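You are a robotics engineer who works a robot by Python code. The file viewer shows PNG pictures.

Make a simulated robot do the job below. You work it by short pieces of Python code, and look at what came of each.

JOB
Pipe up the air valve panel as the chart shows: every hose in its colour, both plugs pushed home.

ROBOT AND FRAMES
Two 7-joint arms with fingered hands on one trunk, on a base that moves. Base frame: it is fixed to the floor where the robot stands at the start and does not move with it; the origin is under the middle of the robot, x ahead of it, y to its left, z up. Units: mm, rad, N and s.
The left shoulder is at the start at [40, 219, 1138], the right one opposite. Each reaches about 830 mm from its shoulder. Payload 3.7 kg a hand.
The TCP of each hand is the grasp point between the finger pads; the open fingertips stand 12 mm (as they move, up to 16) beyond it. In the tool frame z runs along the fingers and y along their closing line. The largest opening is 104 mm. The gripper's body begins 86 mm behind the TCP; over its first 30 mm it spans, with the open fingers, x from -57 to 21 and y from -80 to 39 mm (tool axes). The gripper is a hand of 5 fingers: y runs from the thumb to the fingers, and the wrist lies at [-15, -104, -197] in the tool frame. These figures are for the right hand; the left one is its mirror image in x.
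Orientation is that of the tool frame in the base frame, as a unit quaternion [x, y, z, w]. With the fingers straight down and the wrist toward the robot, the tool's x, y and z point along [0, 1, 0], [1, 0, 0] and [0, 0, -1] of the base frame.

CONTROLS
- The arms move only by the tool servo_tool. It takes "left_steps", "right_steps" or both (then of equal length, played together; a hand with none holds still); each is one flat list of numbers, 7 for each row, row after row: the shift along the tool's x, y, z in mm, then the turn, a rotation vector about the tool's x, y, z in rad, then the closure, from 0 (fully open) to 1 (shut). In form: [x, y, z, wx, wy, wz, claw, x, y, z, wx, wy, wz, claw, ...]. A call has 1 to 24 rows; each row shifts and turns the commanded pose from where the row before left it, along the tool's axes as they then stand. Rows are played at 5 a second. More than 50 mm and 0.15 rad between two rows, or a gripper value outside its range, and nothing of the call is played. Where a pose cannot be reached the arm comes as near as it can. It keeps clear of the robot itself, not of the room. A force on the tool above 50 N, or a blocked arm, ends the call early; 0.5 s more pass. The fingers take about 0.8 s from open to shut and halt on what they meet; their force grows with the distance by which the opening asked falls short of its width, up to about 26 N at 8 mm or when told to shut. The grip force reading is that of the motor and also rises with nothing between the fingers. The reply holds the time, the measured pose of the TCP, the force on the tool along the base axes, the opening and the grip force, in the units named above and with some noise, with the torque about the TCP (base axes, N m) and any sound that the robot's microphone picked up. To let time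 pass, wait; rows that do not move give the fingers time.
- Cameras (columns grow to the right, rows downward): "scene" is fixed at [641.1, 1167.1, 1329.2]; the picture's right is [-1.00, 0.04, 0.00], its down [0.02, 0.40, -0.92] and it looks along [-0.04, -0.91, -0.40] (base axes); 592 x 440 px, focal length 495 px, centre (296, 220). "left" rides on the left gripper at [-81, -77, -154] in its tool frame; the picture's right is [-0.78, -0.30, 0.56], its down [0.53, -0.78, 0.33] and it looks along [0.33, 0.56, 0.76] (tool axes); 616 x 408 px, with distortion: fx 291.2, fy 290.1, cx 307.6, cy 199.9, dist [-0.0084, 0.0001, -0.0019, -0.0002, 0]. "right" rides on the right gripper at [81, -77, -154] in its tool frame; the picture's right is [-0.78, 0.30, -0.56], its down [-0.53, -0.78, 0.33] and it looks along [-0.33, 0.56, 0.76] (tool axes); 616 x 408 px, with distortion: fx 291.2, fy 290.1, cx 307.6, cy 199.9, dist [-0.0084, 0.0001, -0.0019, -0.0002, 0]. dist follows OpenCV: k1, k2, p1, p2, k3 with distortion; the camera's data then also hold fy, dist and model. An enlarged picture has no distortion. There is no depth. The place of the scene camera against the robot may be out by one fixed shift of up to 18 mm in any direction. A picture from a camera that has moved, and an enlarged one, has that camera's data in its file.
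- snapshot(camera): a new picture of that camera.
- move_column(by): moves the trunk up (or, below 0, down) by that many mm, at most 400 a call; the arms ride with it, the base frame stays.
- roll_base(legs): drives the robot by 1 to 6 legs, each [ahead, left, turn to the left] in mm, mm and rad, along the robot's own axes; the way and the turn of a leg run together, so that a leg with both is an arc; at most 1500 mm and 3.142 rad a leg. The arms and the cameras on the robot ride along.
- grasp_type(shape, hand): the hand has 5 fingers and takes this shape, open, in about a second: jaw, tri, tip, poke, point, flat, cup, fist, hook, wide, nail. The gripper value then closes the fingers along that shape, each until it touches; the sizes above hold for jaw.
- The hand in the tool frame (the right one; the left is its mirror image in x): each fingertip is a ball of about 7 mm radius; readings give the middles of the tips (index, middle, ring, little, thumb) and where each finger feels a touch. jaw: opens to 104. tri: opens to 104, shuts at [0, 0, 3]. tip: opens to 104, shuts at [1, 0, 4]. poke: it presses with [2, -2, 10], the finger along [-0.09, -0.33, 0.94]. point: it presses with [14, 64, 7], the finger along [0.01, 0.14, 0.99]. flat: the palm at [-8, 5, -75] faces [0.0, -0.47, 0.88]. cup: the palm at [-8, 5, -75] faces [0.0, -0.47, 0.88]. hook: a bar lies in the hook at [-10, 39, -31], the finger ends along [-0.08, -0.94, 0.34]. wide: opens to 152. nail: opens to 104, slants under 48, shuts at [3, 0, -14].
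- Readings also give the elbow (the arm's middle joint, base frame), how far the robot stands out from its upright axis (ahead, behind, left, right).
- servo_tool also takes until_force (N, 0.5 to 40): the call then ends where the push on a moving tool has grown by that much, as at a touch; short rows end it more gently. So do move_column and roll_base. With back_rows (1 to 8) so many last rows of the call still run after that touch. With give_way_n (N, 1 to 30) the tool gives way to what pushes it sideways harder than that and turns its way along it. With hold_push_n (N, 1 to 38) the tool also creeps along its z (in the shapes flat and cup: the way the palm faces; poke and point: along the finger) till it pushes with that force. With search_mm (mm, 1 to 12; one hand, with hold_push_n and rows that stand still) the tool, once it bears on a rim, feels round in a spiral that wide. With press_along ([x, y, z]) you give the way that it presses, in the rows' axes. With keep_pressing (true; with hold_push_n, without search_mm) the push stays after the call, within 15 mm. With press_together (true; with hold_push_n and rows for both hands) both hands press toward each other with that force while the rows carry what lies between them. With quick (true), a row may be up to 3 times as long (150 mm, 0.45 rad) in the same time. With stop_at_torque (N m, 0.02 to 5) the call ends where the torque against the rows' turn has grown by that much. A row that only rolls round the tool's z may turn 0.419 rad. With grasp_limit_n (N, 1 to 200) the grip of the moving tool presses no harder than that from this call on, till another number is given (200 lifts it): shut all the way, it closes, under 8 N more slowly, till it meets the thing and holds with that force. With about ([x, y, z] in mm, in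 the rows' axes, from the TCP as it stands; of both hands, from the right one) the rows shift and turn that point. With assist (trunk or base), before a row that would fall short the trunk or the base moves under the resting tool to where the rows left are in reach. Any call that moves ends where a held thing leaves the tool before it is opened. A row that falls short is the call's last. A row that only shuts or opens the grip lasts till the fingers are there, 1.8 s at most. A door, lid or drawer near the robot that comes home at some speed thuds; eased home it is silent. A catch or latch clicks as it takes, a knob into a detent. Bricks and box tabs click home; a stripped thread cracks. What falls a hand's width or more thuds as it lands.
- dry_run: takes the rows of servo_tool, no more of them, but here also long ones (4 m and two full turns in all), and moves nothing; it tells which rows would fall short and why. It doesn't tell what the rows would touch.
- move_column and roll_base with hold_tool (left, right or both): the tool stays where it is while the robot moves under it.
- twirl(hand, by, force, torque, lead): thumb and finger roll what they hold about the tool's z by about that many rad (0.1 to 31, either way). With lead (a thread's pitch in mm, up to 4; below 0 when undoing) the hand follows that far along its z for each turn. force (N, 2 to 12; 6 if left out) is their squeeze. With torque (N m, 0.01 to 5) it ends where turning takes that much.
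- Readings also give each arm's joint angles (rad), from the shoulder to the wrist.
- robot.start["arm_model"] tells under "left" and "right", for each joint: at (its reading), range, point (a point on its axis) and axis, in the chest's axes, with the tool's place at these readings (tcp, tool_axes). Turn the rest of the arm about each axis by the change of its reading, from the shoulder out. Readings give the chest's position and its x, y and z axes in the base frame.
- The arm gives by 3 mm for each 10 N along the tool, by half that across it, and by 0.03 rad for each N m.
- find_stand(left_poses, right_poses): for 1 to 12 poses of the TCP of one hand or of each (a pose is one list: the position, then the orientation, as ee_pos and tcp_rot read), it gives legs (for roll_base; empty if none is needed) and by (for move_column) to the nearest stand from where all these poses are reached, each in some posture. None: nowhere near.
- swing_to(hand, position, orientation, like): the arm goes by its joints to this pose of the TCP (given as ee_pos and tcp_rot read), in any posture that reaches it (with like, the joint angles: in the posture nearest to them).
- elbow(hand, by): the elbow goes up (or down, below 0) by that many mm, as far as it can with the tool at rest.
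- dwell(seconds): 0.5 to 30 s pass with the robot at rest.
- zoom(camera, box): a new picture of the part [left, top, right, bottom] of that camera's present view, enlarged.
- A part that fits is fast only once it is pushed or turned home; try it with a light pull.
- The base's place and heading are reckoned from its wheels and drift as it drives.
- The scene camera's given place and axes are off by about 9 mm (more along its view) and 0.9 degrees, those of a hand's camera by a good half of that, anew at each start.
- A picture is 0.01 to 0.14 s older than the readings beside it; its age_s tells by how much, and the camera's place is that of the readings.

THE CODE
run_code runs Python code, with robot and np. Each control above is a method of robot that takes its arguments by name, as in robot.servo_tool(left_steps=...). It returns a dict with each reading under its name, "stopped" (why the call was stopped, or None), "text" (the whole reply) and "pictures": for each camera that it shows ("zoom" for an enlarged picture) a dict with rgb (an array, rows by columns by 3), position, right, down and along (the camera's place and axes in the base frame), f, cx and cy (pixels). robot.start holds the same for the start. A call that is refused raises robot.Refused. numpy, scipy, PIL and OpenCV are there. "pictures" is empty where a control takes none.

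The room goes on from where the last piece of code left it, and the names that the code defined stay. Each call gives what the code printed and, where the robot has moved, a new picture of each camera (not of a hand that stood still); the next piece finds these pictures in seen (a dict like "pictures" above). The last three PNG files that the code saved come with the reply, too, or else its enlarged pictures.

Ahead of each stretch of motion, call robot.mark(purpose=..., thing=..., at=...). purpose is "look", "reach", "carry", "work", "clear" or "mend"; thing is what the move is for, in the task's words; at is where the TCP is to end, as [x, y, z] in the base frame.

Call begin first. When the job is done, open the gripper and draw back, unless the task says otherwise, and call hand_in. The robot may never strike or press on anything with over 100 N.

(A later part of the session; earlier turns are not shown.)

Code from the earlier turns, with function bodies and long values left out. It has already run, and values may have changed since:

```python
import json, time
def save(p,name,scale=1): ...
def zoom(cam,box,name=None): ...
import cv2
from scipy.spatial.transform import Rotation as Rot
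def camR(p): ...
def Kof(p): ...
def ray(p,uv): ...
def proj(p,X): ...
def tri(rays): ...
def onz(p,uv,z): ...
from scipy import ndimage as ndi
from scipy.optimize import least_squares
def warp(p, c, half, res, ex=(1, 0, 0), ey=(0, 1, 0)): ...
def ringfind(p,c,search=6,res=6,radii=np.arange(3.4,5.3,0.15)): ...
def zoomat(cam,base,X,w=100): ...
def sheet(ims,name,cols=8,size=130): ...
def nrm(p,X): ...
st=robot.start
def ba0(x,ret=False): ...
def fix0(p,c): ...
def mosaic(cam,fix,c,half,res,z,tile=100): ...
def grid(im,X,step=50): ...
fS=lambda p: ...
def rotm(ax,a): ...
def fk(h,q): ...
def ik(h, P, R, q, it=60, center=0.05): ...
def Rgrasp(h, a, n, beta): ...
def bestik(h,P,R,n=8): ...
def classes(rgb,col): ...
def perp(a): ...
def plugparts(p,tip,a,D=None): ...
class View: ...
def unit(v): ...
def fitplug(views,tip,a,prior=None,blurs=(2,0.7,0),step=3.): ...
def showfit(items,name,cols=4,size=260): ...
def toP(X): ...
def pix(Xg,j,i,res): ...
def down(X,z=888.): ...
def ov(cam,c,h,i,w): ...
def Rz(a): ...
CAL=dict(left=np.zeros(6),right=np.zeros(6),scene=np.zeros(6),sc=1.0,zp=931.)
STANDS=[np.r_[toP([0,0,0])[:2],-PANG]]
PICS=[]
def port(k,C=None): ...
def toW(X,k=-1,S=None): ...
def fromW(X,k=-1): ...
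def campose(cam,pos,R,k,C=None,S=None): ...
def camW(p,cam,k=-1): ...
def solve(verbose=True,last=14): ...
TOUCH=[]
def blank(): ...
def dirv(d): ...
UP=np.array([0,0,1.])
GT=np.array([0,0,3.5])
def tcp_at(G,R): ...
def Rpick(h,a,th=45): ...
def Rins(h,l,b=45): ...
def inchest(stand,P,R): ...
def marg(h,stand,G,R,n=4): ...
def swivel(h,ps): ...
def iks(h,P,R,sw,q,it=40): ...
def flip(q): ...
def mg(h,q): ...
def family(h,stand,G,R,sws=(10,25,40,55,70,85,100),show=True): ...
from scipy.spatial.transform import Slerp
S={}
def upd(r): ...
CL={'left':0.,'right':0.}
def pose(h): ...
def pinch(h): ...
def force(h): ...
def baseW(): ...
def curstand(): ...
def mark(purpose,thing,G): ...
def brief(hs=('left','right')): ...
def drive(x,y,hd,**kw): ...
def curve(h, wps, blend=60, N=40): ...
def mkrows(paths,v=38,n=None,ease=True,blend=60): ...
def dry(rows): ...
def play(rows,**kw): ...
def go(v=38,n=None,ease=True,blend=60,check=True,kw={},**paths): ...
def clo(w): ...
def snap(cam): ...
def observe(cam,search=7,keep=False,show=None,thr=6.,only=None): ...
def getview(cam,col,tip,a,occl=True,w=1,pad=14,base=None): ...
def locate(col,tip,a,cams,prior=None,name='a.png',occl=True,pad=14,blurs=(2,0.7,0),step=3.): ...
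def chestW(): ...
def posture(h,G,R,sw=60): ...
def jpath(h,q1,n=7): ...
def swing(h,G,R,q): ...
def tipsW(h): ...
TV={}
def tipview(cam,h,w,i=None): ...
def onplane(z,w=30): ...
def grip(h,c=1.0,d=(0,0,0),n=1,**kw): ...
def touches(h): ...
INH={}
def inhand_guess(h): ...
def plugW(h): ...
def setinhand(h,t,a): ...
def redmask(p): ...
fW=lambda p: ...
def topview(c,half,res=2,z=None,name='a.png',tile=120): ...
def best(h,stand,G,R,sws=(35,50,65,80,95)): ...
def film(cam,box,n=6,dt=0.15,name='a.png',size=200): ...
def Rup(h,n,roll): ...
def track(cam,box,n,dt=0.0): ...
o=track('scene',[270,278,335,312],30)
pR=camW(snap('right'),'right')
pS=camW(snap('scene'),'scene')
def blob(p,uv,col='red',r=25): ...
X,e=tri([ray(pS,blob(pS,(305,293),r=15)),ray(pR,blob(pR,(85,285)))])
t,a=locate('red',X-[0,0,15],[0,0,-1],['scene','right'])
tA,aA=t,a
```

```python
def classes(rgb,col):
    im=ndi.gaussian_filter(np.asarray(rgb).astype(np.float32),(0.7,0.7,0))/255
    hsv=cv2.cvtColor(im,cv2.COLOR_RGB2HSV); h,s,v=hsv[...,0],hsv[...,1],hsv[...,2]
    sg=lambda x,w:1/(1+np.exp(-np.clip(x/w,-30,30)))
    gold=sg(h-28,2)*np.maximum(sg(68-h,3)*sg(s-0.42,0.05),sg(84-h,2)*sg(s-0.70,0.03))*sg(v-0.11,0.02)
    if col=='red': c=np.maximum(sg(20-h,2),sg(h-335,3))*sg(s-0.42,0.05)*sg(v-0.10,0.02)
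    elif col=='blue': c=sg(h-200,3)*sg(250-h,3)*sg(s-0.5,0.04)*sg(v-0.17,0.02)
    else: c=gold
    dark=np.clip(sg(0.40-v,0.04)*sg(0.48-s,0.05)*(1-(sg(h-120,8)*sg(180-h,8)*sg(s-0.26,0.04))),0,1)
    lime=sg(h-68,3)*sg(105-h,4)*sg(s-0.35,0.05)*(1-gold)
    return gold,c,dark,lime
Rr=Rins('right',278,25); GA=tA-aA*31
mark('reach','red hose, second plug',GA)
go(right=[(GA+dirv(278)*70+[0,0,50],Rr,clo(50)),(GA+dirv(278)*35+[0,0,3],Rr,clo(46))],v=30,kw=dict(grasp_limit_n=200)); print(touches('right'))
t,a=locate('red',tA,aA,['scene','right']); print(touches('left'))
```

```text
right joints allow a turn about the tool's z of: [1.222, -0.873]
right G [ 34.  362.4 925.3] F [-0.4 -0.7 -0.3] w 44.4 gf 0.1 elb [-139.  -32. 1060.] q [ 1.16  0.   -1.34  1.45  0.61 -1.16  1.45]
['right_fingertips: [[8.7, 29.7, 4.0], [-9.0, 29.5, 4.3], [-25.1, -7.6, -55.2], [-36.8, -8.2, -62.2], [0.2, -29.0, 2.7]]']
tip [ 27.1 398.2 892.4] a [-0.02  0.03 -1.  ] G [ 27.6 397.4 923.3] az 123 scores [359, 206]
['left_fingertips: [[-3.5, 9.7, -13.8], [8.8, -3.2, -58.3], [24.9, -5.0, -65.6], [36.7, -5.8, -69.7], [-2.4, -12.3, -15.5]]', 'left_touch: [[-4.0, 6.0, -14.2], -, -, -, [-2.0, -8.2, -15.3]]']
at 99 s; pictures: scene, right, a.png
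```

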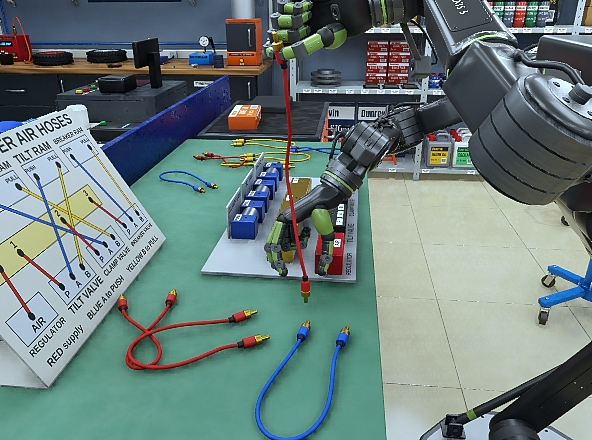

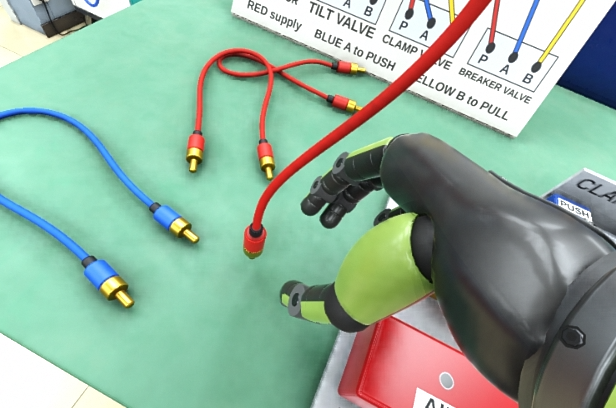

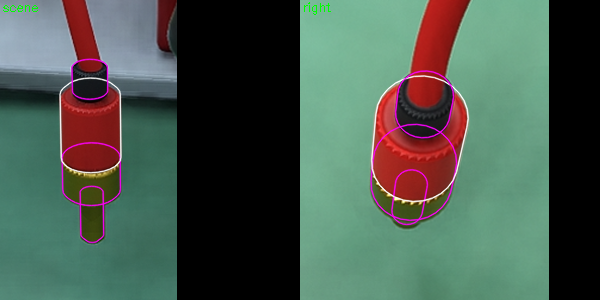

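```python
def trace(col,start,d,cams,n=12,step=15,pics=None):
    ps=pics or [camW(snap(c),c) for c in cams]; ms=[ndi.gaussian_filter(classes(p['rgb'],col)[1],0.8) for p in ps]
    P=[np.array(start,float)];d=unit(d);sc=[]
    for i in range(n):
        e1,e2=perp(d); g=np.linspace(-.6,.6,25); A_,B_=np.meshgrid(g,g); D_=d+A_.ravel()[:,None]*e1+B_.ravel()[:,None]*e2; D_/=np.linalg.norm(D_,axis=1)[:,None]
        tot=-0.5*(A_**2+B_**2).ravel()
        for p,m in zip(ps,ms):
            for f in (0.5,1.0):
                uv=proj(p,P[-1]+D_*step*f); tot=tot+0.5*ndi.map_coordinates(m,[uv[:,1],uv[:,0]],order=1)
        k=tot.argmax(); d=D_[k]; P.append(P[-1]+d*step); sc.append(tot[k])
    return np.array(P),np.array(sc)
tA,aA=t,a
P_,sc=trace('red',t-a*46,-a,['scene','right'],14); print(np.c_[P_[1:]-(t-a*31),sc]); blank()
```

```text
[[  2.25   0.78  29.81   1.81]
 [  5.64  -0.29  44.39   1.9 ]
 [  9.75  -4.47  58.19   1.95]
 [ 13.48 -10.74  71.3    1.98]
 [ 16.34 -17.62  84.32   1.99]
 [ 19.02 -25.15  97.01   1.99]
 [ 22.42 -32.76 109.48   1.94]
 [ 25.1  -40.3  122.17   1.91]
 [ 28.44 -45.19 135.95   1.89]
 [ 31.94 -49.36 149.93   1.89]
 [ 33.84 -54.03 164.05   0.85]
 [ 33.2  -59.46 178.02   0.76]
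 [ 32.26 -65.53 191.71   0.86]
 [ 31.32 -71.59 205.39   0.86]]
at 100 s; pictures: z.png
```

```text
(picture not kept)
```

```python
Rr=Rgrasp('right',aA,dirv(275),np.radians(32)); GA=tA-aA*31
mark('reach','red hose, second plug',GA)
go(right=[(GA,Rr,clo(32))],n=5); print(touches('right'))
t,a=locate('red',tA,aA,['scene','right']); P,R=pose('right'); print('plug centre in tool',R.T@(t-a*31-P),R.T@a)
sheet([('S',tipview('scene','right',90)),('R',tipview('right','right',160))],'b.png',2,350)
```

```text
right joints allow a turn about the tool's z of: [1.047, -0.873]
right G [ 26.8 397.2 922.7] F [ 1.  -0.7 -0.1] w 32.5 gf 0.1 elb [-136.  -19. 1064.] q [ 1.17 -0.04 -1.4   1.41  0.59 -1.03  1.64]
['right_fingertips: [[9.9, 23.3, 4.1], [-9.2, 23.8, 4.1], [-25.1, -7.6, -55.2], [-35.7, -9.4, -62.1], [-0.3, -23.2, 3.6]]']
tip [ 27.  395.5 889.7] a [-0.01  0.02 -1.  ] G [ 27.4 394.8 920.7] az 121 scores [363, 188]
plug centre in tool [-3.16  0.45  3.79] [-0.54  0.01  0.84]
at 103 s; pictures: scene, right, a.png, b.png
```

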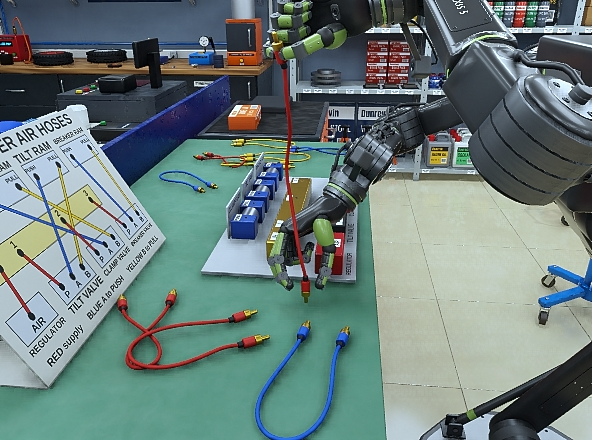

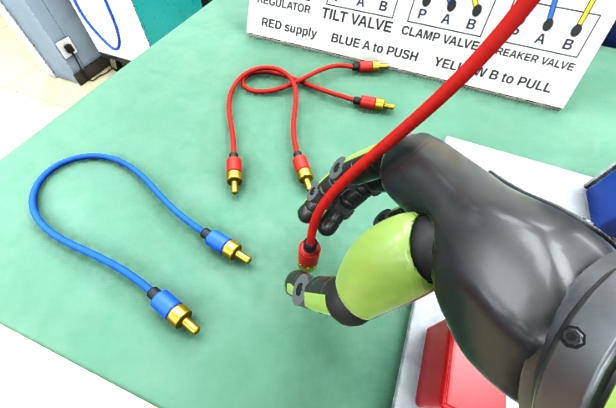

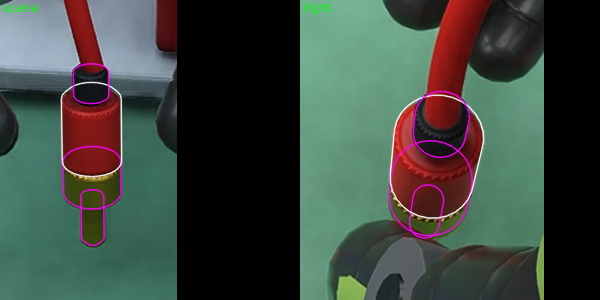

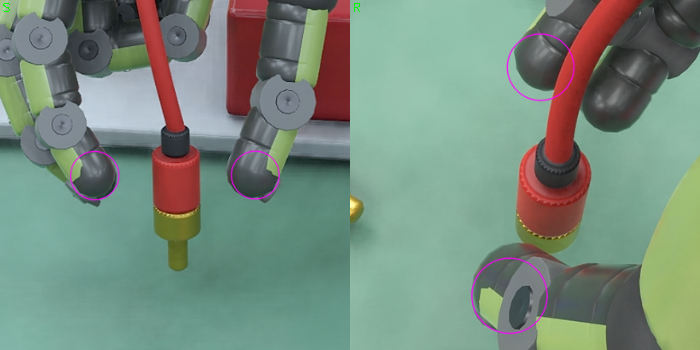

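```python
r=play({'right':np.array([[-2,0,0,0,0,0,clo(28)],[0,0,0,0,0,0,1],[0,0,0,0,0,0,1],[0,0,0,0,0,0,1]],float)},grasp_limit_n=20); brief(['right']); print(touches('right'))
t,a=locate('red',t,a,['scene','right']); setinhand('right',t,a)
sheet([('S',tipview('scene','right',90)),('R',tipview('right','right',160))],'b.png',2,350)
```

```text
right joints allow a turn about the tool's z of: [1.047, -0.873]
right G [ 27.2 396.9 923.2] F [-0.2 -0.4 -0.5] w 2.5 gf 16.9 elb [-133.  -21. 1069.] q [ 1.19 -0.03 -1.42  1.41  0.6  -1.02  1.66]
['right_fingertips: [[9.4, 0.3, 2.7], [-10.1, -0.9, -0.8], [-24.5, -6.7, -61.0], [-36.1, -6.7, -66.5], [-0.6, -2.0, -0.5]]', 'right_touch: [[6.2, 7.1, -11.9], [-6.4, 13.7, -5.3], -, -, -]']
tip [ 56.8 307.2 920.6] a [ 0.66 -0.46 -0.6 ] G [ 36.4 321.3 939.2] az 325 scores [0, 0]
right in hand: tip [-77.7  21.9 -45.7] a [-0.75  0.63  0.21] beta 74.6 s 61.9 axis off [-31.3 -17.  -62. ]
at 106 s; pictures: scene, right, a.png, b.png
```

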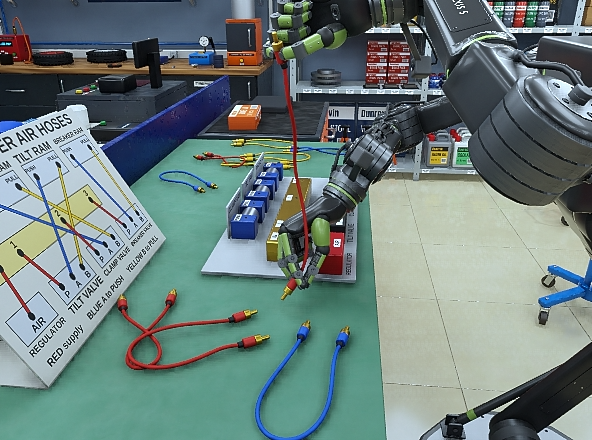

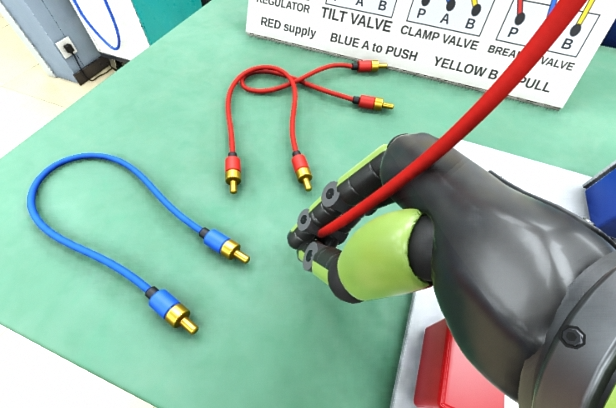

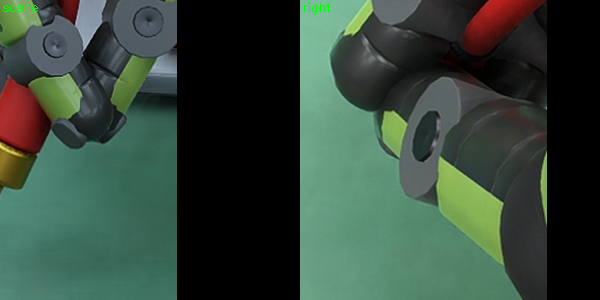

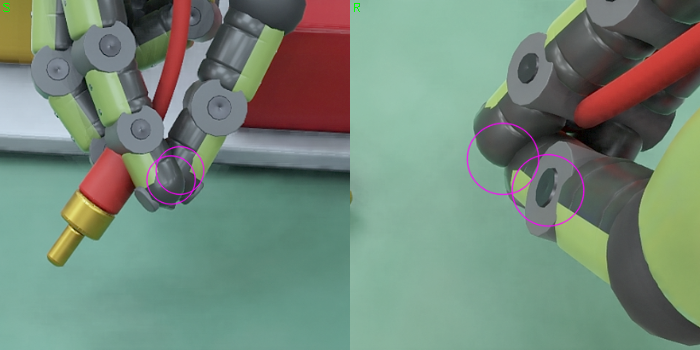

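```python
INH.pop('right',None)
mark('mend','red hose, second plug',pinch('right'))
upd(robot.grasp_type(shape='tip',hand='right')); CL['right']=0.; brief(); print(touches('right'),touches('left'))
film('scene',[250,230,350,304],6)
```

```text
left G [  71.2  408.9 1258.1] F [-0.2 -0.   0.2] w 7.6 gf 12.2 elb [-199.  607. 1212.] q [ 1.65  0.81 -1.07  2.12  0.63 -1.63 -0.23]
right G [ 27.2 396.9 923.2] F [ 0.9  0.3 -0.3] w 97.2 gf 0.0 elb [-133.  -21. 1069.] q [ 1.19 -0.03 -1.42  1.41  0.6  -1.02  1.66]
['right_fingertips: [[2.6, 57.0, 2.5], [-8.1, -3.9, -46.0], [-25.0, -6.8, -57.3], [-36.6, -8.6, -63.5], [-0.7, -55.9, 3.0]]'] ['left_fingertips: [[-3.5, 9.7, -13.8], [8.8, -3.2, -58.3], [24.9, -5.0, -65.6], [36.7, -5.8, -69.7], [-2.4, -12.3, -15.5]]', 'left_touch: [[-4.2, 6.1, -14.9], -, -, -, [-1.9, -7.8, -14.9]]']
at 108 s; pictures: scene, right, a.png
```

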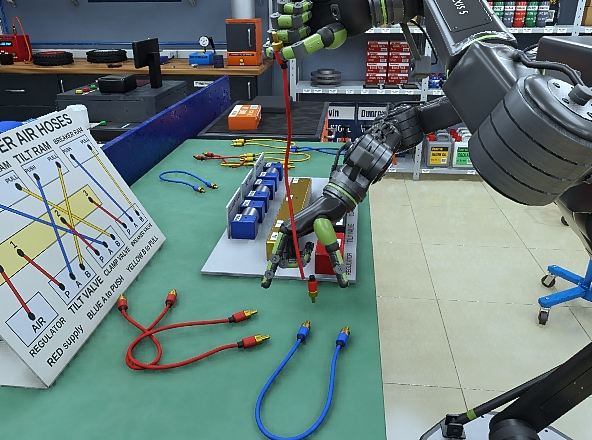

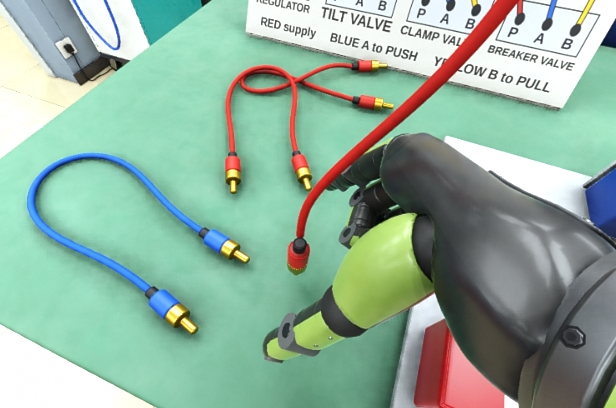

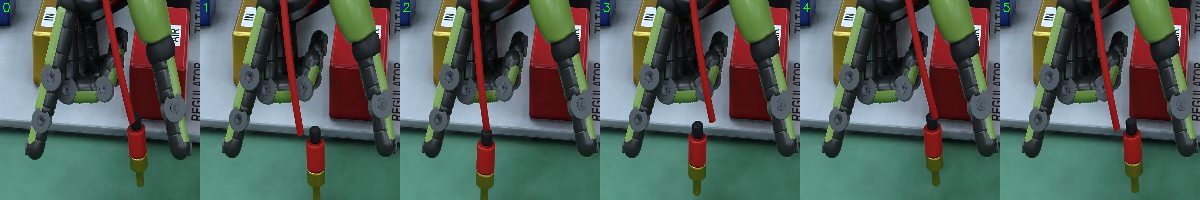

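```python
upd(robot.dwell(seconds=5))
r=play({'right':np.array([[0,0,0,0,0,0,clo(60)],[0,0,0,0,0,0,clo(40)],[0,0,0,0,0,0,clo(28)],[0,0,0,0,0,0,clo(28)]],float)}); upd(robot.dwell(seconds=2)); brief(['right']); print(touches('right'))
for i in range(2):
    t,a=locate('red',tA,aA,['scene','right']); P,R=pose('right'); print('plug centre in tool',R.T@(t-a*31-P),R.T@a)
sheet([('S',tipview('scene','right',70)),('R0',tipview('right','right',100,0)),('R1',tipview('right','right',100,1))],'b.png',3,400)
```

```text
right G [ 27.2 396.9 923.2] F [0.3 0.7 0.1] w 26.0 gf 0.1 elb [-133.  -21. 1069.] q [ 1.19 -0.03 -1.42  1.41  0.6  -1.02  1.66]
['right_fingertips: [[0.1, 21.7, 3.7], [-8.8, -4.2, -47.1], [-25.8, -7.5, -54.7], [-36.3, -7.4, -60.7], [0.3, -22.0, 3.4]]']
tip [ 25.5 397.8 891.4] a [-0.03  0.03 -1.  ] G [ 26.5 396.8 922.4] az 134 scores [353, 73]
plug centre in tool [-0.51 -0.71  4.12] [-0.52 -0.01  0.85]
tip [ 25.5 398.  891.5] a [-0.03  0.04 -1.  ] G [ 26.5 396.8 922.4] az 132 scores [352, 79]
plug centre in tool [-0.45 -0.66  4.12] [-0.52 -0.01  0.85]
at 120 s; pictures: scene, right, a.png, b.png
```

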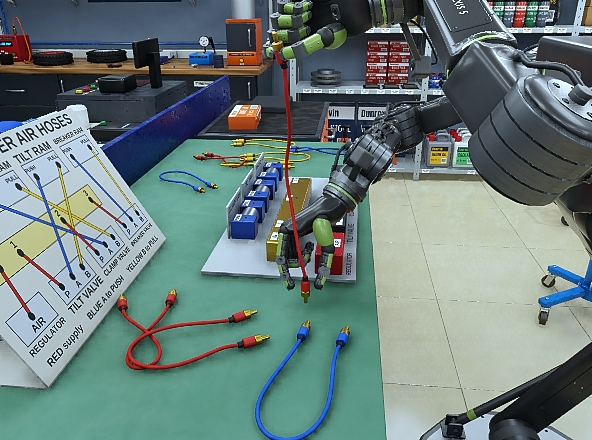

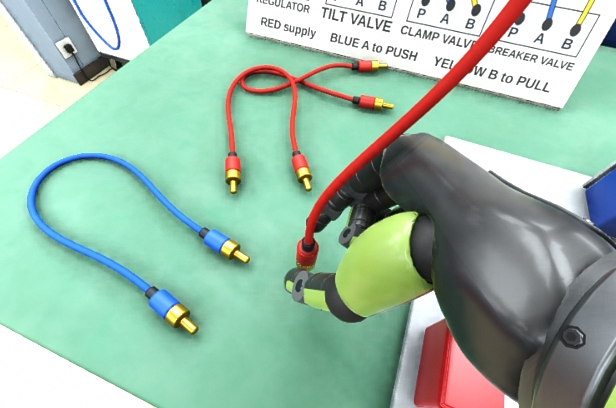

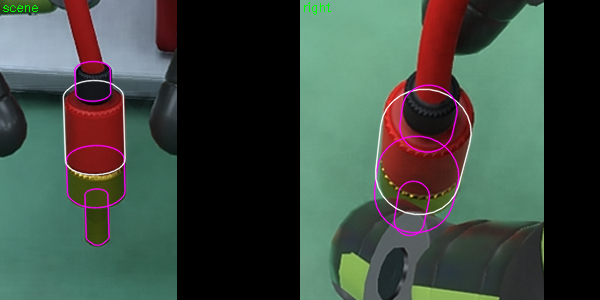

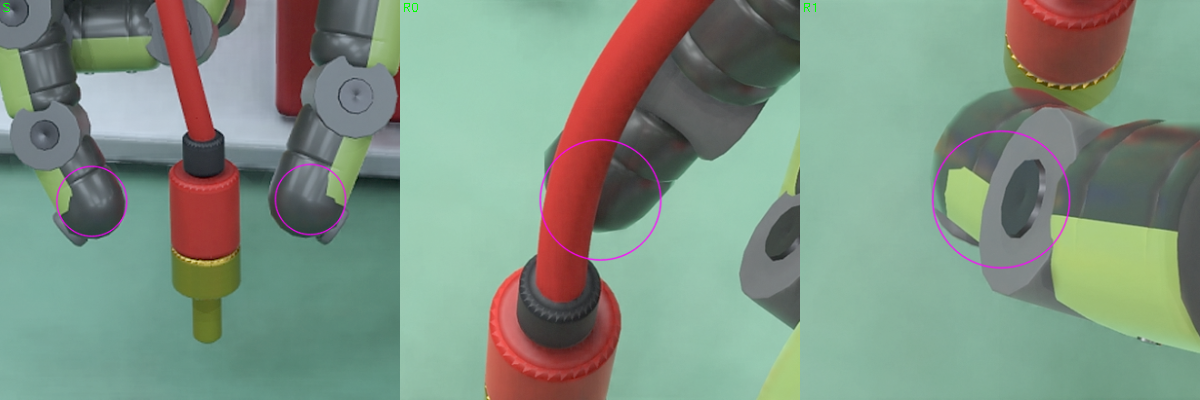

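```python
def addtips(cam,h,items,sig=0.7):
    # items: (view key index, finger index, uv in a square tile, tile size)
    base=snap(cam); X=tipsW(h); obs=[]
    for key,i,uv,size in items:
        q=TV[(cam,h,key)]; H,W=q['rgb'].shape[:2]; c=np.mean(X,0) if key is None else X[key]; u0=int(np.clip(proj(q,c)[0],H//2,W-H//2))-H//2
        obs.append(('rep',(fromW(X[i]),len(STANDS)-1),np.array([(u0+uv[0]*H/size-q['cx'])/q['f'],(uv[1]*H/size-q['cy'])/q['f']]),sig/np.linalg.norm(X[i]-q['position'])))
    if cam=='scene': PICS[2]['obs']+=obs
    else: PICS.append(dict(cam=cam,stand=len(STANDS)-1,pos=np.array(base['position'],float),R=camR(base),obs=obs,keep=True))
addtips('right','right',[(0,0,(208,170),400),(1,1,(209,161),400)],0.5)
addtips('scene','right',[(None,0,(91,201),400),(None,1,(305,200),400)],0.8)
observe('right',5,True); observe('left',5,True); solve()
t,a=locate('red',tA,aA,['scene','right']); P,R=pose('right'); print('plug centre in tool',R.T@(t-a*31-P),R.T@a)
```

```text
right no ports
left no ports
left [ 7.47 -4.27  1.68 -0.33 -0.72 -0.14] +- [0.94 0.77 0.81]
right [-2.38  4.21 -0.37 -0.31 -0.45  0.02] +- [0.67 0.68 0.85]
scene [13.2   3.84 11.24  0.07  1.11  0.14] +- [2.34 0.76 2.08]
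scale 0.9876 zp 931.6 +- 0.6 stand [-494.95 -186.35    8.75] cost 28.2
(3, 'left', 8, 0.7, array([ 0.03,  0.16,  0.28,  1.14, -0.  , -0.03]))
(4, 'right', 20, 0.7, array([-0.03, -0.16,  0.91,  0.37,  0.16,  0.  ]))
(5, 'right', 16, 2.7, array([ 0.18, -0.02,  0.44, -0.92, -0.81,  0.15]))
(6, 'right', 2, 0.9, array([-1.51, -0.02, -0.4 ,  0.06, -1.  , -0.17]))
tip [ 25.5 398.7 891.2] a [-0.03  0.04 -1.  ] G [ 26.5 397.6 922.2] az 132 scores [354, 107]
plug centre in tool [-0.84 -1.23  4.2 ] [-0.52 -0.01  0.85]
at 120 s; pictures: z.png, a.png
```

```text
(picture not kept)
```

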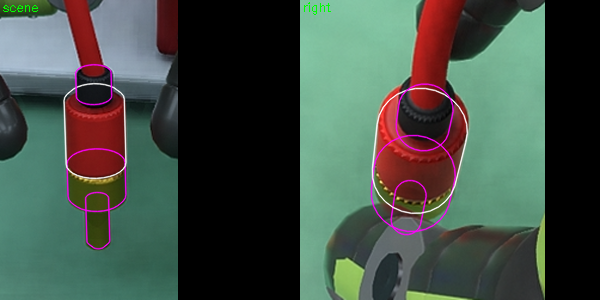

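```python
print({k:type(v) for k,v in r['pictures'].items()})
smp=[]
for h in ('left','right'):
    for p,s_ in ((st['pictures'][h],st),(snap(h),S)):
        Rt=Rot.from_quat(s_[h+'_tcp_rot']).as_matrix(); M=camR(p)@Rt; o=Rt.T@(p['position']-np.array(s_[h+'_ee_pos']))
        if h=='left': M=np.diag([-1,1,1])@M@np.diag([-1,1,1]); o=o*[-1,1,1]
        smp.append((M,o)); print(h,o,np.round(Rot.from_matrix(M).as_rotvec()*1000,1))
Mr=Rot.from_matrix([m for m,o in smp]).mean().as_matrix()
MOUNT={'right':(np.array([81.,-77,-154]),Mr),'left':(np.array([-81.,-77,-154]),np.diag([-1,1,1])@Mr@np.diag([-1,1,1]))}
def campose_rep(p,cam):
    if cam=='scene': return np.array(p['position'],float),camR(p)
    Rt=Rot.from_quat(S[cam+'_tcp_rot']).as_matrix(); pos=np.array(S[cam+'_ee_pos'])+Rt@MOUNT[cam][0]; R=MOUNT[cam][1]@Rt.T
    if np.linalg.norm(pos-p['position'])>4.5: print('!! camera moved since reading',pos-p['position']); return np.array(p['position'],float),camR(p)
    return pos,R
def camW(p,cam,k=-1):
    q=dict(p); q['position'],R=campose(cam,*campose_rep(p,cam),k); q['right'],q['down'],q['along']=R; return q
import inspect
PICS[-1]['pos'],PICS[-1]['R']=campose_rep(snap('right'),'right'); PICS[-1]['tied']=True
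def solve(verbose=True,last=14):
    ns=len(STANDS); use=[i for i in range(len(PICS)) if i<3 or i>=len(PICS)-last or PICS[i].get('keep')]
    hp=[i for i in use if PICS[i]['cam']!='scene' and not PICS[i].get('tied')]; sts=sorted({PICS[i]['stand'] for i in use}|{0}|{o[1][1] for i in use for o in PICS[i]['obs'] if o[0]=='rep'})
    arr={i:(np.array([o[2] for o in PICS[i]['obs']]),np.array([o[3] for o in PICS[i]['obs']])[:,None]) for i in use}
    def un(x):
        C=dict(left=x[:6],right=x[6:12],scene=x[12:18],sc=x[18],zp=x[19]); S=list(STANDS)
        for j,k in enumerate(sts): S[k]=x[20+3*j:23+3*j]
        return C,S,dict(zip(hp,x[20+3*len(sts):].reshape(-1,6)))
    def f(x,per=False):
        C,S,Nz=un(x); res=[];pp=[]
        for i in use:
            P=PICS[i]; pos,R=campose(P['cam'],P['pos'],P['R'],P['stand'],C,S)
            if i in Nz: pos=pos+Nz[i][:3]; R=R@Rot.from_rotvec(Nz[i][3:]).as_matrix(); res.append(Nz[i]/[.8,.8,.8,.002,.002,.002])
            X=np.array([port(o[1],C) if o[0]=='port' else toW(o[1][0],o[1][1],S) for o in P['obs']]); q=(X-pos)@R.T
            e=((q[:,:2]/q[:,2:]-arr[i][0])/arr[i][1]).ravel(); res.append(e)
            if per: pp.append((i,P['cam'],len(e)//2,round(float(np.abs(e).max()),1),Nz.get(i,np.zeros(6))*[1,1,1,1e3,1e3,1e3]))
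        if per: return pp
        res+=[C['left']/[4,4,4,.008,.008,.008],C['right']/[4,4,4,.008,.008,.008],C['scene']/[10,10,12,.012,.012,.012]]
        for k in sts: res.append((S[k]-STANDS[k])/[40,40,.1])
        for zz in TOUCH: res.append([(C['zp']-zz[0])/zz[1]])
        return np.concatenate(res)
    x0=np.r_[CAL['left'],CAL['right'],CAL['scene'],CAL['sc'],CAL['zp'],np.concatenate([STANDS[k] for k in sts]),np.zeros(6*len(hp))]
    xs=np.r_[np.tile([1,1,1,.003,.003,.003],3),.003,1,np.tile([1,1,.003],len(sts)),np.tile([1,1,1,.003,.003,.003],len(hp))]
    o=least_squares(lambda y:f(x0+y*xs),np.zeros(len(x0)),loss='soft_l1',f_scale=2.,max_nfev=15)
    x=x0+o.x*xs; C,S_,Nz=un(x); CAL.update(C); STANDS[:]=S_
    if verbose:
        sd=np.sqrt(np.diag(np.linalg.inv(o.jac.T@o.jac)))*xs
        for j,c in enumerate(('left','right','scene')): print(c,C[c]*[1,1,1,57.3,57.3,57.3],'+-',sd[6*j:6*j+3])
        print('scale %.4f zp %.1f +- %.1f'%(C['sc'],C['zp'],sd[19]),'stand',STANDS[-1]*[1,1,57.3],'cost %.1f'%o.cost)
        for t in f(x,True)[-3:]: print(t)
solve()
t,a=locate('red',tA,aA,['scene','right']); P,R=pose('right'); print('plug centre in tool',R.T@(t-a*31-P),R.T@a)
```

```text
{}
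left [  79.51  -75.59 -153.79] [  671.5  -669.2 -2506.4]
left [  83.64  -76.22 -153.32] [  676.   -670.4 -2503.5]
right [  81.47  -77.6  -155.43] [  670.8  -666.4 -2507.3]
right [  82.66  -76.49 -155.25] [  673.5  -670.6 -2505.1]
left [ 7.24 -4.05  1.89 -0.33 -0.72 -0.15] +- [1.   0.82 0.85]
right [-3.16  4.07 -0.51 -0.29 -0.43 -0.  ] +- [0.42 0.48 0.87]
scene [13.3   3.68 11.94  0.07  1.1   0.14] +- [2.25 0.77 2.04]
scale 0.9867 zp 931.8 +- 0.6 stand [-494.4  -187.63    8.79] cost 25.4
(4, 'right', 20, 0.7, array([ 0.04, -0.28,  1.04,  0.72,  0.49, -0.14]))
(5, 'right', 16, 2.7, array([ 0.37, -0.06,  0.66, -0.89, -0.55,  0.45]))
(6, 'right', 2, 1.2, array([0., 0., 0., 0., 0., 0.]))
tip [ 25.8 397.8 891.3] a [-0.02  0.03 -1.  ] G [ 26.4 396.9 922.3] az 125 scores [357, 166]
plug centre in tool [-0.66 -1.43  4.18] [-0.53  0.    0.85]
at 120 s; pictures: a.png
```

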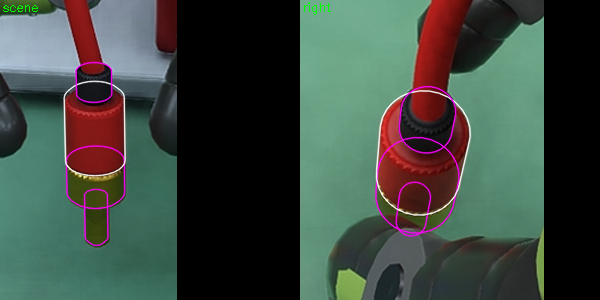

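```python
mark('mend','red hose, second plug',pinch('right'))
r=play({'right':np.array([[0,0,0,0,0,0,1]]*3,float)},grasp_limit_n=12); brief(['right']); print(touches('right'))
t,a=locate('red',t,a,['scene','right']); setinhand('right',t,a)
sheet([('S',tipview('scene','right',90)),('R',tipview('right','right',160))],'b.png',2,350)
```

```text
right joints allow a turn about the tool's z of: [1.047, -0.873]
right G [ 27.8 397.2 923.2] F [ 0.1 -0.7 -0.3] w 7.9 gf 11.7 elb [-131.  -21. 1069.] q [ 1.19 -0.03 -1.42  1.41  0.6  -1.02  1.66]
['right_fingertips: [[1.4, 10.7, 3.8], [-8.3, -3.4, -56.0], [-25.2, -6.9, -64.1], [-36.2, -7.9, -68.6], [0.5, -13.1, 2.3]]', 'right_touch: [[1.6, 6.3, 4.1], -, -, -, [-0.3, -8.1, 2.7]]']
tip [ 26.2 396.9 891.8] a [-0.03  0.02 -1.  ] G [ 27.1 396.2 922.7] az 145 scores [329, 34]
right in hand: tip [-17.6  -1.1  29.6] a [-0.53 -0.01  0.84] beta 32.3 s 31.5 axis off [-0.8 -0.8 -0.5]
at 122 s; pictures: scene, right, a.png, b.png
```

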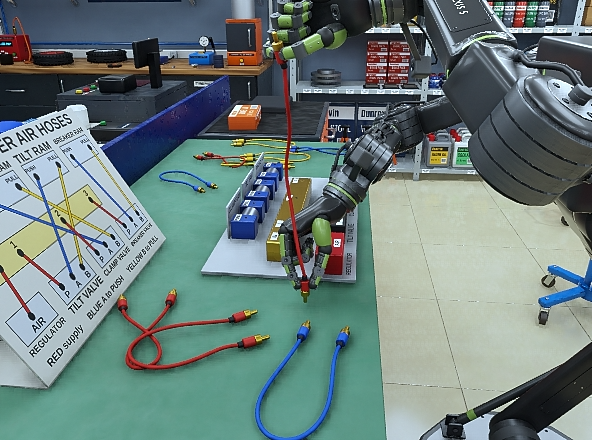

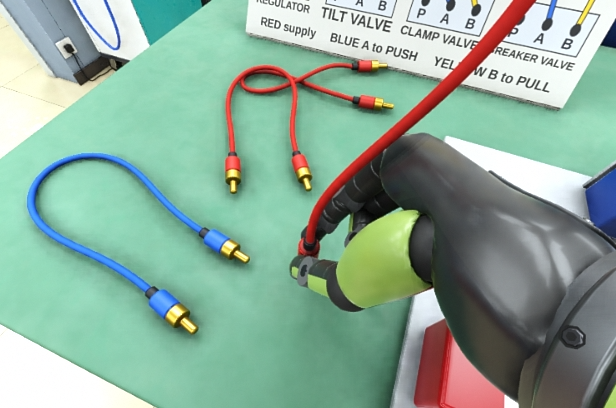

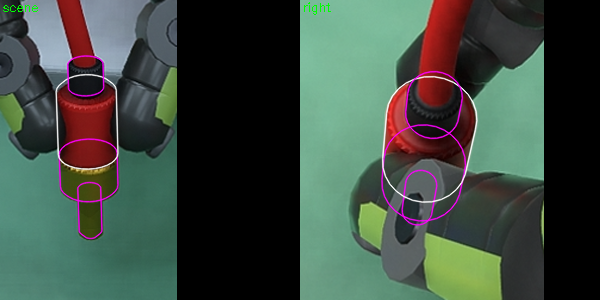

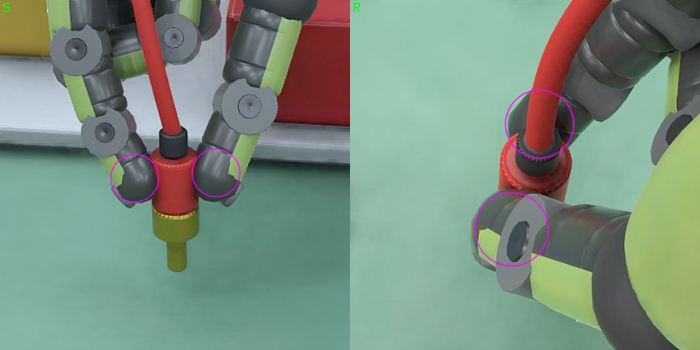

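```python
bR=np.radians(32)
WR=[(np.array([35,350,990.]),Rgrasp('right',unit([0.25,0,-1]),dirv(272),bR),None),(np.array([60,230,1140.]),Rgrasp('right',unit([1,0,-1]),dirv(270),bR),None),(np.array([95,110,1335.]),Rgrasp('right',unit([1,0,-0.1]),dirv(270),bR),None)]
WL=[(np.array([60,440,1220.]),Rgrasp('left',unit(dirv(115)+UP*1.0),dirv(205),np.pi/2),None),(np.array([50,410,1150.]),Rgrasp('left',dirv(100),dirv(190)+UP*.35,np.pi/2),None),(np.array([35,110,1040.]),Rgrasp('left',unit(-UP+0.35*dirv(150)),dirv(150)+UP*.35,np.pi/2),None)]
rows=mkrows(dict(left=WL,right=WR),v=30); print(len(rows['left']),dry(rows))
def preview(rows):
    out={}
    for h,a in rows.items():
        P,R=pose(h); o=[]
        for x in a: P=P+R@x[:3];R=R@Rot.from_rotvec(x[3:6]).as_matrix(); o.append((P+R@GT,R))
        out[h]=o
    return out
pv=preview(rows)
for (a_,Ra),(b_,Rb) in list(zip(pv['left'],pv['right']))[::2]: print(a_.round(),b_.round(),round(np.linalg.norm(a_-b_)),'wrists',(a_+Ra@[15,-104,-197]).round(),(b_+Rb@[-15,-104,-197]).round())
blank()
```

```text
37 every row is in reach
[  71.  410. 1257.] [ 28. 395. 927.] 333 wrists [-131.  358. 1335.] [ -64.  265. 1083.]
[  69.  416. 1250.] [ 30. 381. 946.] 308 wrists [-144.  377. 1304.] [ -76.  254. 1096.]
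[  67.  422. 1242.] [ 33. 366. 968.] 282 wrists [-153.  395. 1267.] [ -89.  242. 1108.]
[  64.  429. 1234.] [ 35. 350. 990.] 258 wrists [-158.  412. 1227.] [-100.  229. 1120.]
[  62.  435. 1226.] [  39.  332. 1012.] 238 wrists [-158.  425. 1187.] [-107.  212. 1131.]
[  60.  437. 1215.] [  42.  314. 1035.] 219 wrists [-155.  428. 1154.] [-113.  194. 1141.]
[  57.  432. 1202.] [  46.  296. 1057.] 199 wrists [-158.  418. 1145.] [-118.  177. 1150.]
[  55.  426. 1187.] [  50.  278. 1080.] 182 wrists [-161.  408. 1136.] [-122.  159. 1159.]
[  53.  419. 1172.] [  54.  260. 1103.] 174 wrists [-165.  398. 1128.] [-124.  142. 1167.]
[  51.  411. 1157.] [  58.  242. 1126.] 171 wrists [-168.  388. 1120.] [-126.  125. 1175.]
[  49.  388. 1143.] [  62.  226. 1150.] 163 wrists [-171.  363. 1116.] [-125.  109. 1183.]
[  47.  353. 1129.] [  66.  210. 1174.] 151 wrists [-174.  325. 1114.] [-123.   92. 1190.]
[  45.  316. 1115.] [  70.  194. 1198.] 149 wrists [-176.  287. 1112.] [-120.   77. 1199.]
[  43.  279. 1102.] [  75.  179. 1223.] 160 wrists [-178.  252. 1110.] [-115.   62. 1207.]
[  42.  242. 1088.] [  79.  164. 1247.] 181 wrists [-180.  219. 1108.] [-108.   47. 1215.]
[  40.  205. 1075.] [  84.  149. 1272.] 210 wrists [-181.  188. 1105.] [-100.   32. 1224.]
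[  38.  167. 1061.] [  88.  134. 1297.] 243 wrists [-182.  158. 1101.] [ -91.   16. 1233.]
[  36.  130. 1047.] [  93.  118. 1321.] 280 wrists [-182.  130. 1095.] [ -80.    1. 1242.]
[  35.  110. 1040.] [  95.  110. 1335.] 301 wrists [-182.  115. 1091.] [ -74.   -7. 1247.]
at 122 s; pictures: scene, z.png
```

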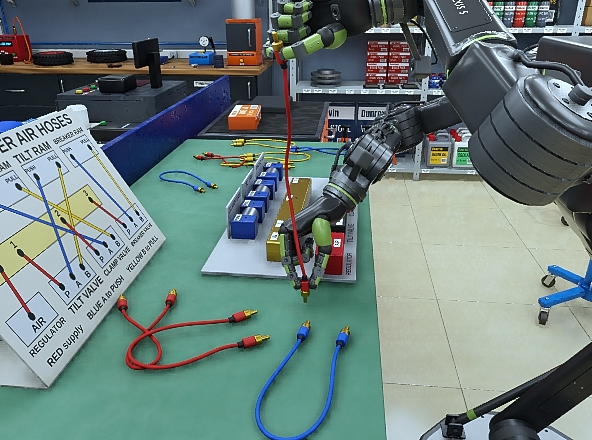

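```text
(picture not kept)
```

```python
r=play({'right':np.array([[0,0,0,0,0,0,1]],float)},grasp_limit_n=22)
WL=[(np.array([60,460,1220.]),WL[0][1],None),(np.array([50,450,1130.]),WL[1][1],None),(np.array([35,330,1060.]),Rgrasp('left',unit(-UP*.6+dirv(90)),dirv(175)+UP*.35,np.pi/2),None)]
WR[2]=(np.array([85,140,1270.]),Rgrasp('right',unit([1,0,-0.3]),dirv(270),bR),None)
mark('mend','red hose',WL[-1][0])
go(left=WL,right=WR,v=30); print(touches('right'),touches('left'))
zoom('scene',[180,0,480,230],'a.png')
```

```text
left joints allow a turn about the tool's z of: [1.92, -1.92] | right joints allow a turn about the tool's z of: [2.094, -5.585]
left G [  36.5  330.8 1060. ] F [-0.1  0.1  0.8] w 7.6 gf 11.6 elb [-314.  585.  970.] q [ 0.44  0.74 -0.96  2.27 -0.99 -1.28  1.96]
right G [  86.5  140.1 1270.4] F [0.9 1.1 0. ] w 5.3 gf 22.2 elb [-184. -250. 1152.] q [ 1.41  0.74 -1.27  2.11 -0.33 -0.85  1.78]
['right_fingertips: [[1.4, 10.7, 3.8], [-9.7, -1.4, -58.8], [-25.5, -3.6, -65.1], [-37.0, -5.7, -71.0], [0.2, -11.5, 3.7]]', 'right_touch: [[1.1, 5.3, 4.5], -, -, -, [-0.5, -6.5, 2.7]]'] ['left_fingertips: [[-3.5, 9.7, -13.8], [8.8, -3.2, -58.3], [24.9, -5.0, -65.6], [36.7, -5.8, -69.7], [-2.4, -12.3, -15.5]]', 'left_touch: [[-4.6, 5.6, -14.6], -, -, -, [-1.8, -8.1, -15.0]]']
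at 130 s; pictures: scene, right, left, a.png
```

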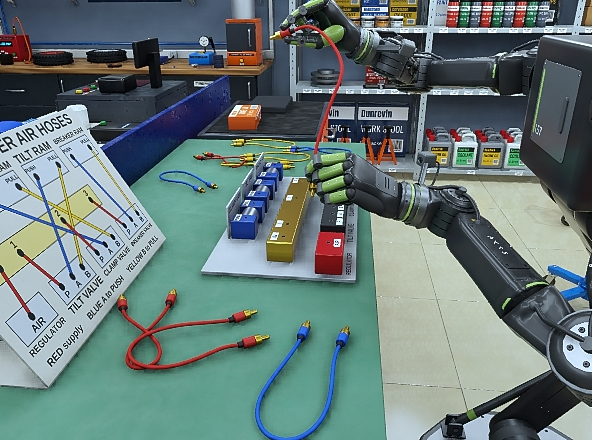

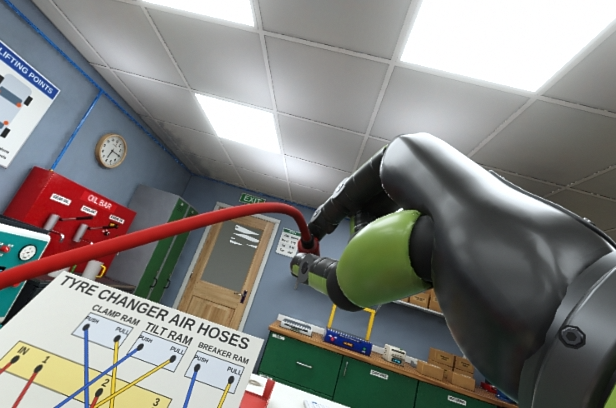

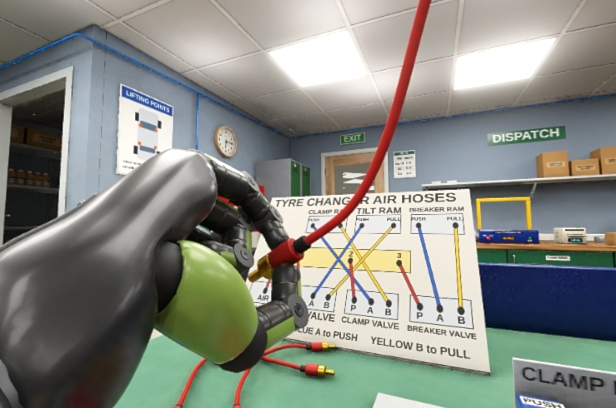

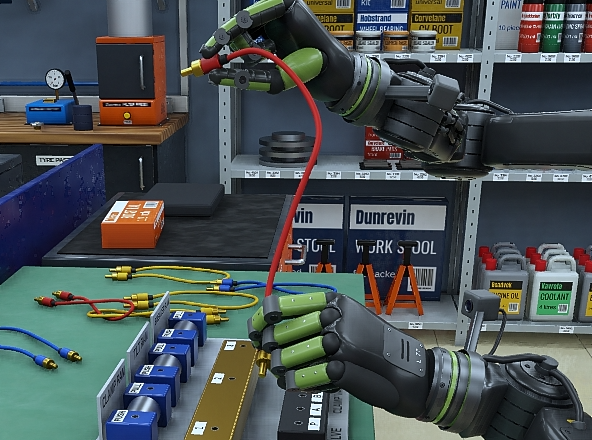

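```python
mark('mend','red hose',[30,160,1040])
go(left=[(np.array([30,160,1035.]),Rgrasp('left',unit(-UP+0.3*dirv(155)),dirv(155)+UP*.3,np.pi/2),None)],right=[(np.array([105,150,1325.]),Rgrasp('right',unit([1,0,-0.05]),dirv(270),bR),None)],v=26)
print(touches('right'),touches('left'))
zoom('scene',[180,0,480,230],'a.png')
```

```text
left joints allow a turn about the tool's z of: [4.014, -0.175] | right joints allow a turn about the tool's z of: [2.269, -5.411]
left G [  27.2  158.6 1037. ] F [-0.3 -0.7 -0.2] w 7.6 gf 12.0 elb [-288.  362.  901.] q [ 0.43 -0.02 -0.95  2.07 -0.86 -1.63  2.24]
right G [ 104.1  148.2 1323.8] F [ 0.  -0.7 -0.4] w 5.2 gf 21.8 elb [-167. -232. 1147.] q [ 1.4   0.67 -1.22  1.96 -0.63 -0.73  1.87]
['right_fingertips: [[2.0, 9.8, 4.0], [-9.7, -1.4, -58.8], [-25.5, -3.6, -65.1], [-37.0, -5.7, -71.0], [0.7, -12.2, 3.3]]', 'right_touch: [[0.8, 5.9, 4.2], -, -, -, [0.7, -8.4, 2.4]]'] ['left_fingertips: [[-3.5, 9.7, -13.8], [8.8, -3.2, -58.3], [24.9, -5.0, -65.6], [36.7, -5.8, -69.7], [-2.4, -12.3, -15.5]]', 'left_touch: [[-4.9, 5.6, -14.0], -, -, -, [-2.4, -7.4, -14.5]]']
at 135 s; pictures: scene, right, left, a.png
```

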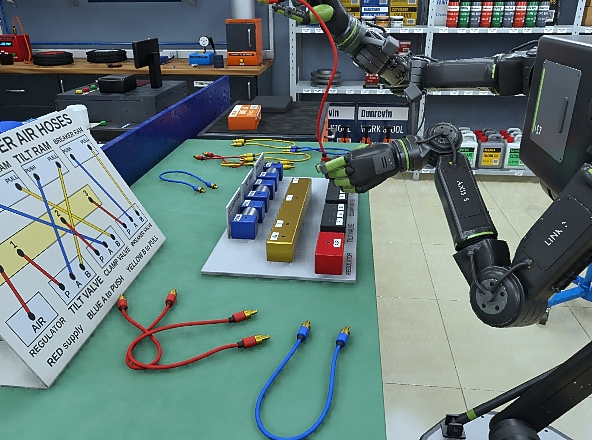

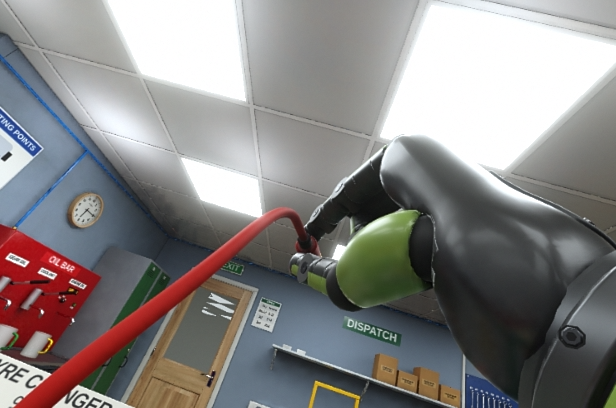

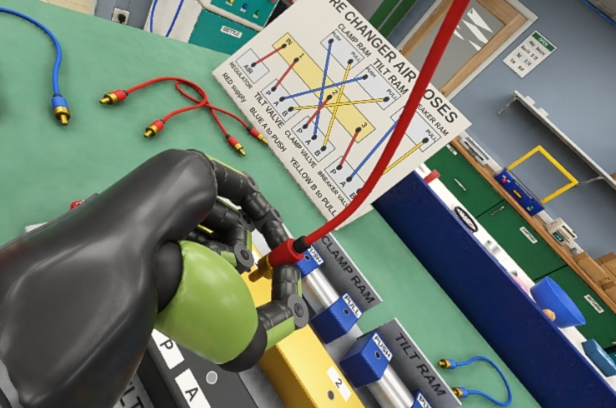

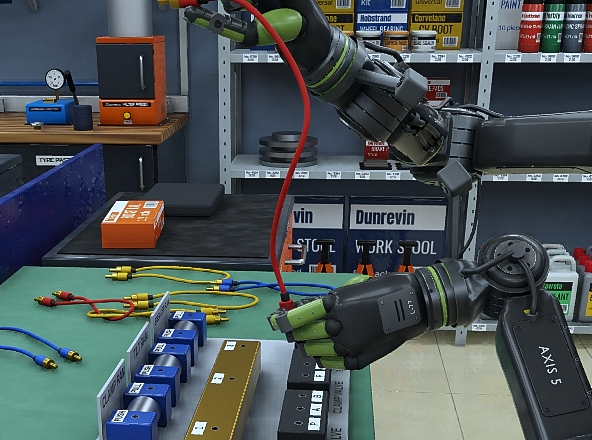

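```python
mark('mend','red hose',[10,200,1040])
upd(robot.grasp_type(shape='tip',hand='left')); CL['left']=0.; INH.pop('left',None); brief(['right']); print(touches('right'))
Rl=Rins('left',105,32)
go(left=[(np.array([10,190,1040.]),Slerp([0,1],Rot.from_matrix([pose('left')[1],Rl]))(0.4).as_matrix(),0.),(np.array([12,215,1030.]),Rl,clo(60))],v=30)
print(touches('right'))
film('scene',[260,110,380,200],6)
```

```text
right G [ 104.   147.9 1324.1] F [ 0.5 -0.2 -0.8] w 5.2 gf 22.1 elb [-166. -233. 1149.] q [ 1.4   0.67 -1.22  1.96 -0.62 -0.73  1.87]
['right_fingertips: [[2.0, 9.8, 4.0], [-9.7, -1.4, -58.8], [-25.5, -3.6, -65.1], [-37.0, -5.7, -71.0], [0.7, -12.2, 3.3]]', 'right_touch: [[0.7, 5.5, 4.2], -, -, -, [2.3, -8.2, 2.5]]']
left joints allow a turn about the tool's z of: [4.189, -1.396]
left G [  15.2  215.3 1032.2] F [0.2 0.1 0.3] w 56.4 gf 0.0 elb [-211.  476.  973.] q [ 0.74  0.31 -0.54  2.18  0.46 -1.78  1.29]
['right_fingertips: [[1.2, 10.6, 4.9], [-9.7, -1.4, -58.8], [-25.5, -3.6, -65.1], [-37.0, -5.7, -71.0], [0.7, -12.2, 3.3]]', 'right_touch: [[0.6, 6.3, 4.4], -, -, -, [1.2, -8.9, 3.1]]']
at 141 s; pictures: scene, left, a.png
```

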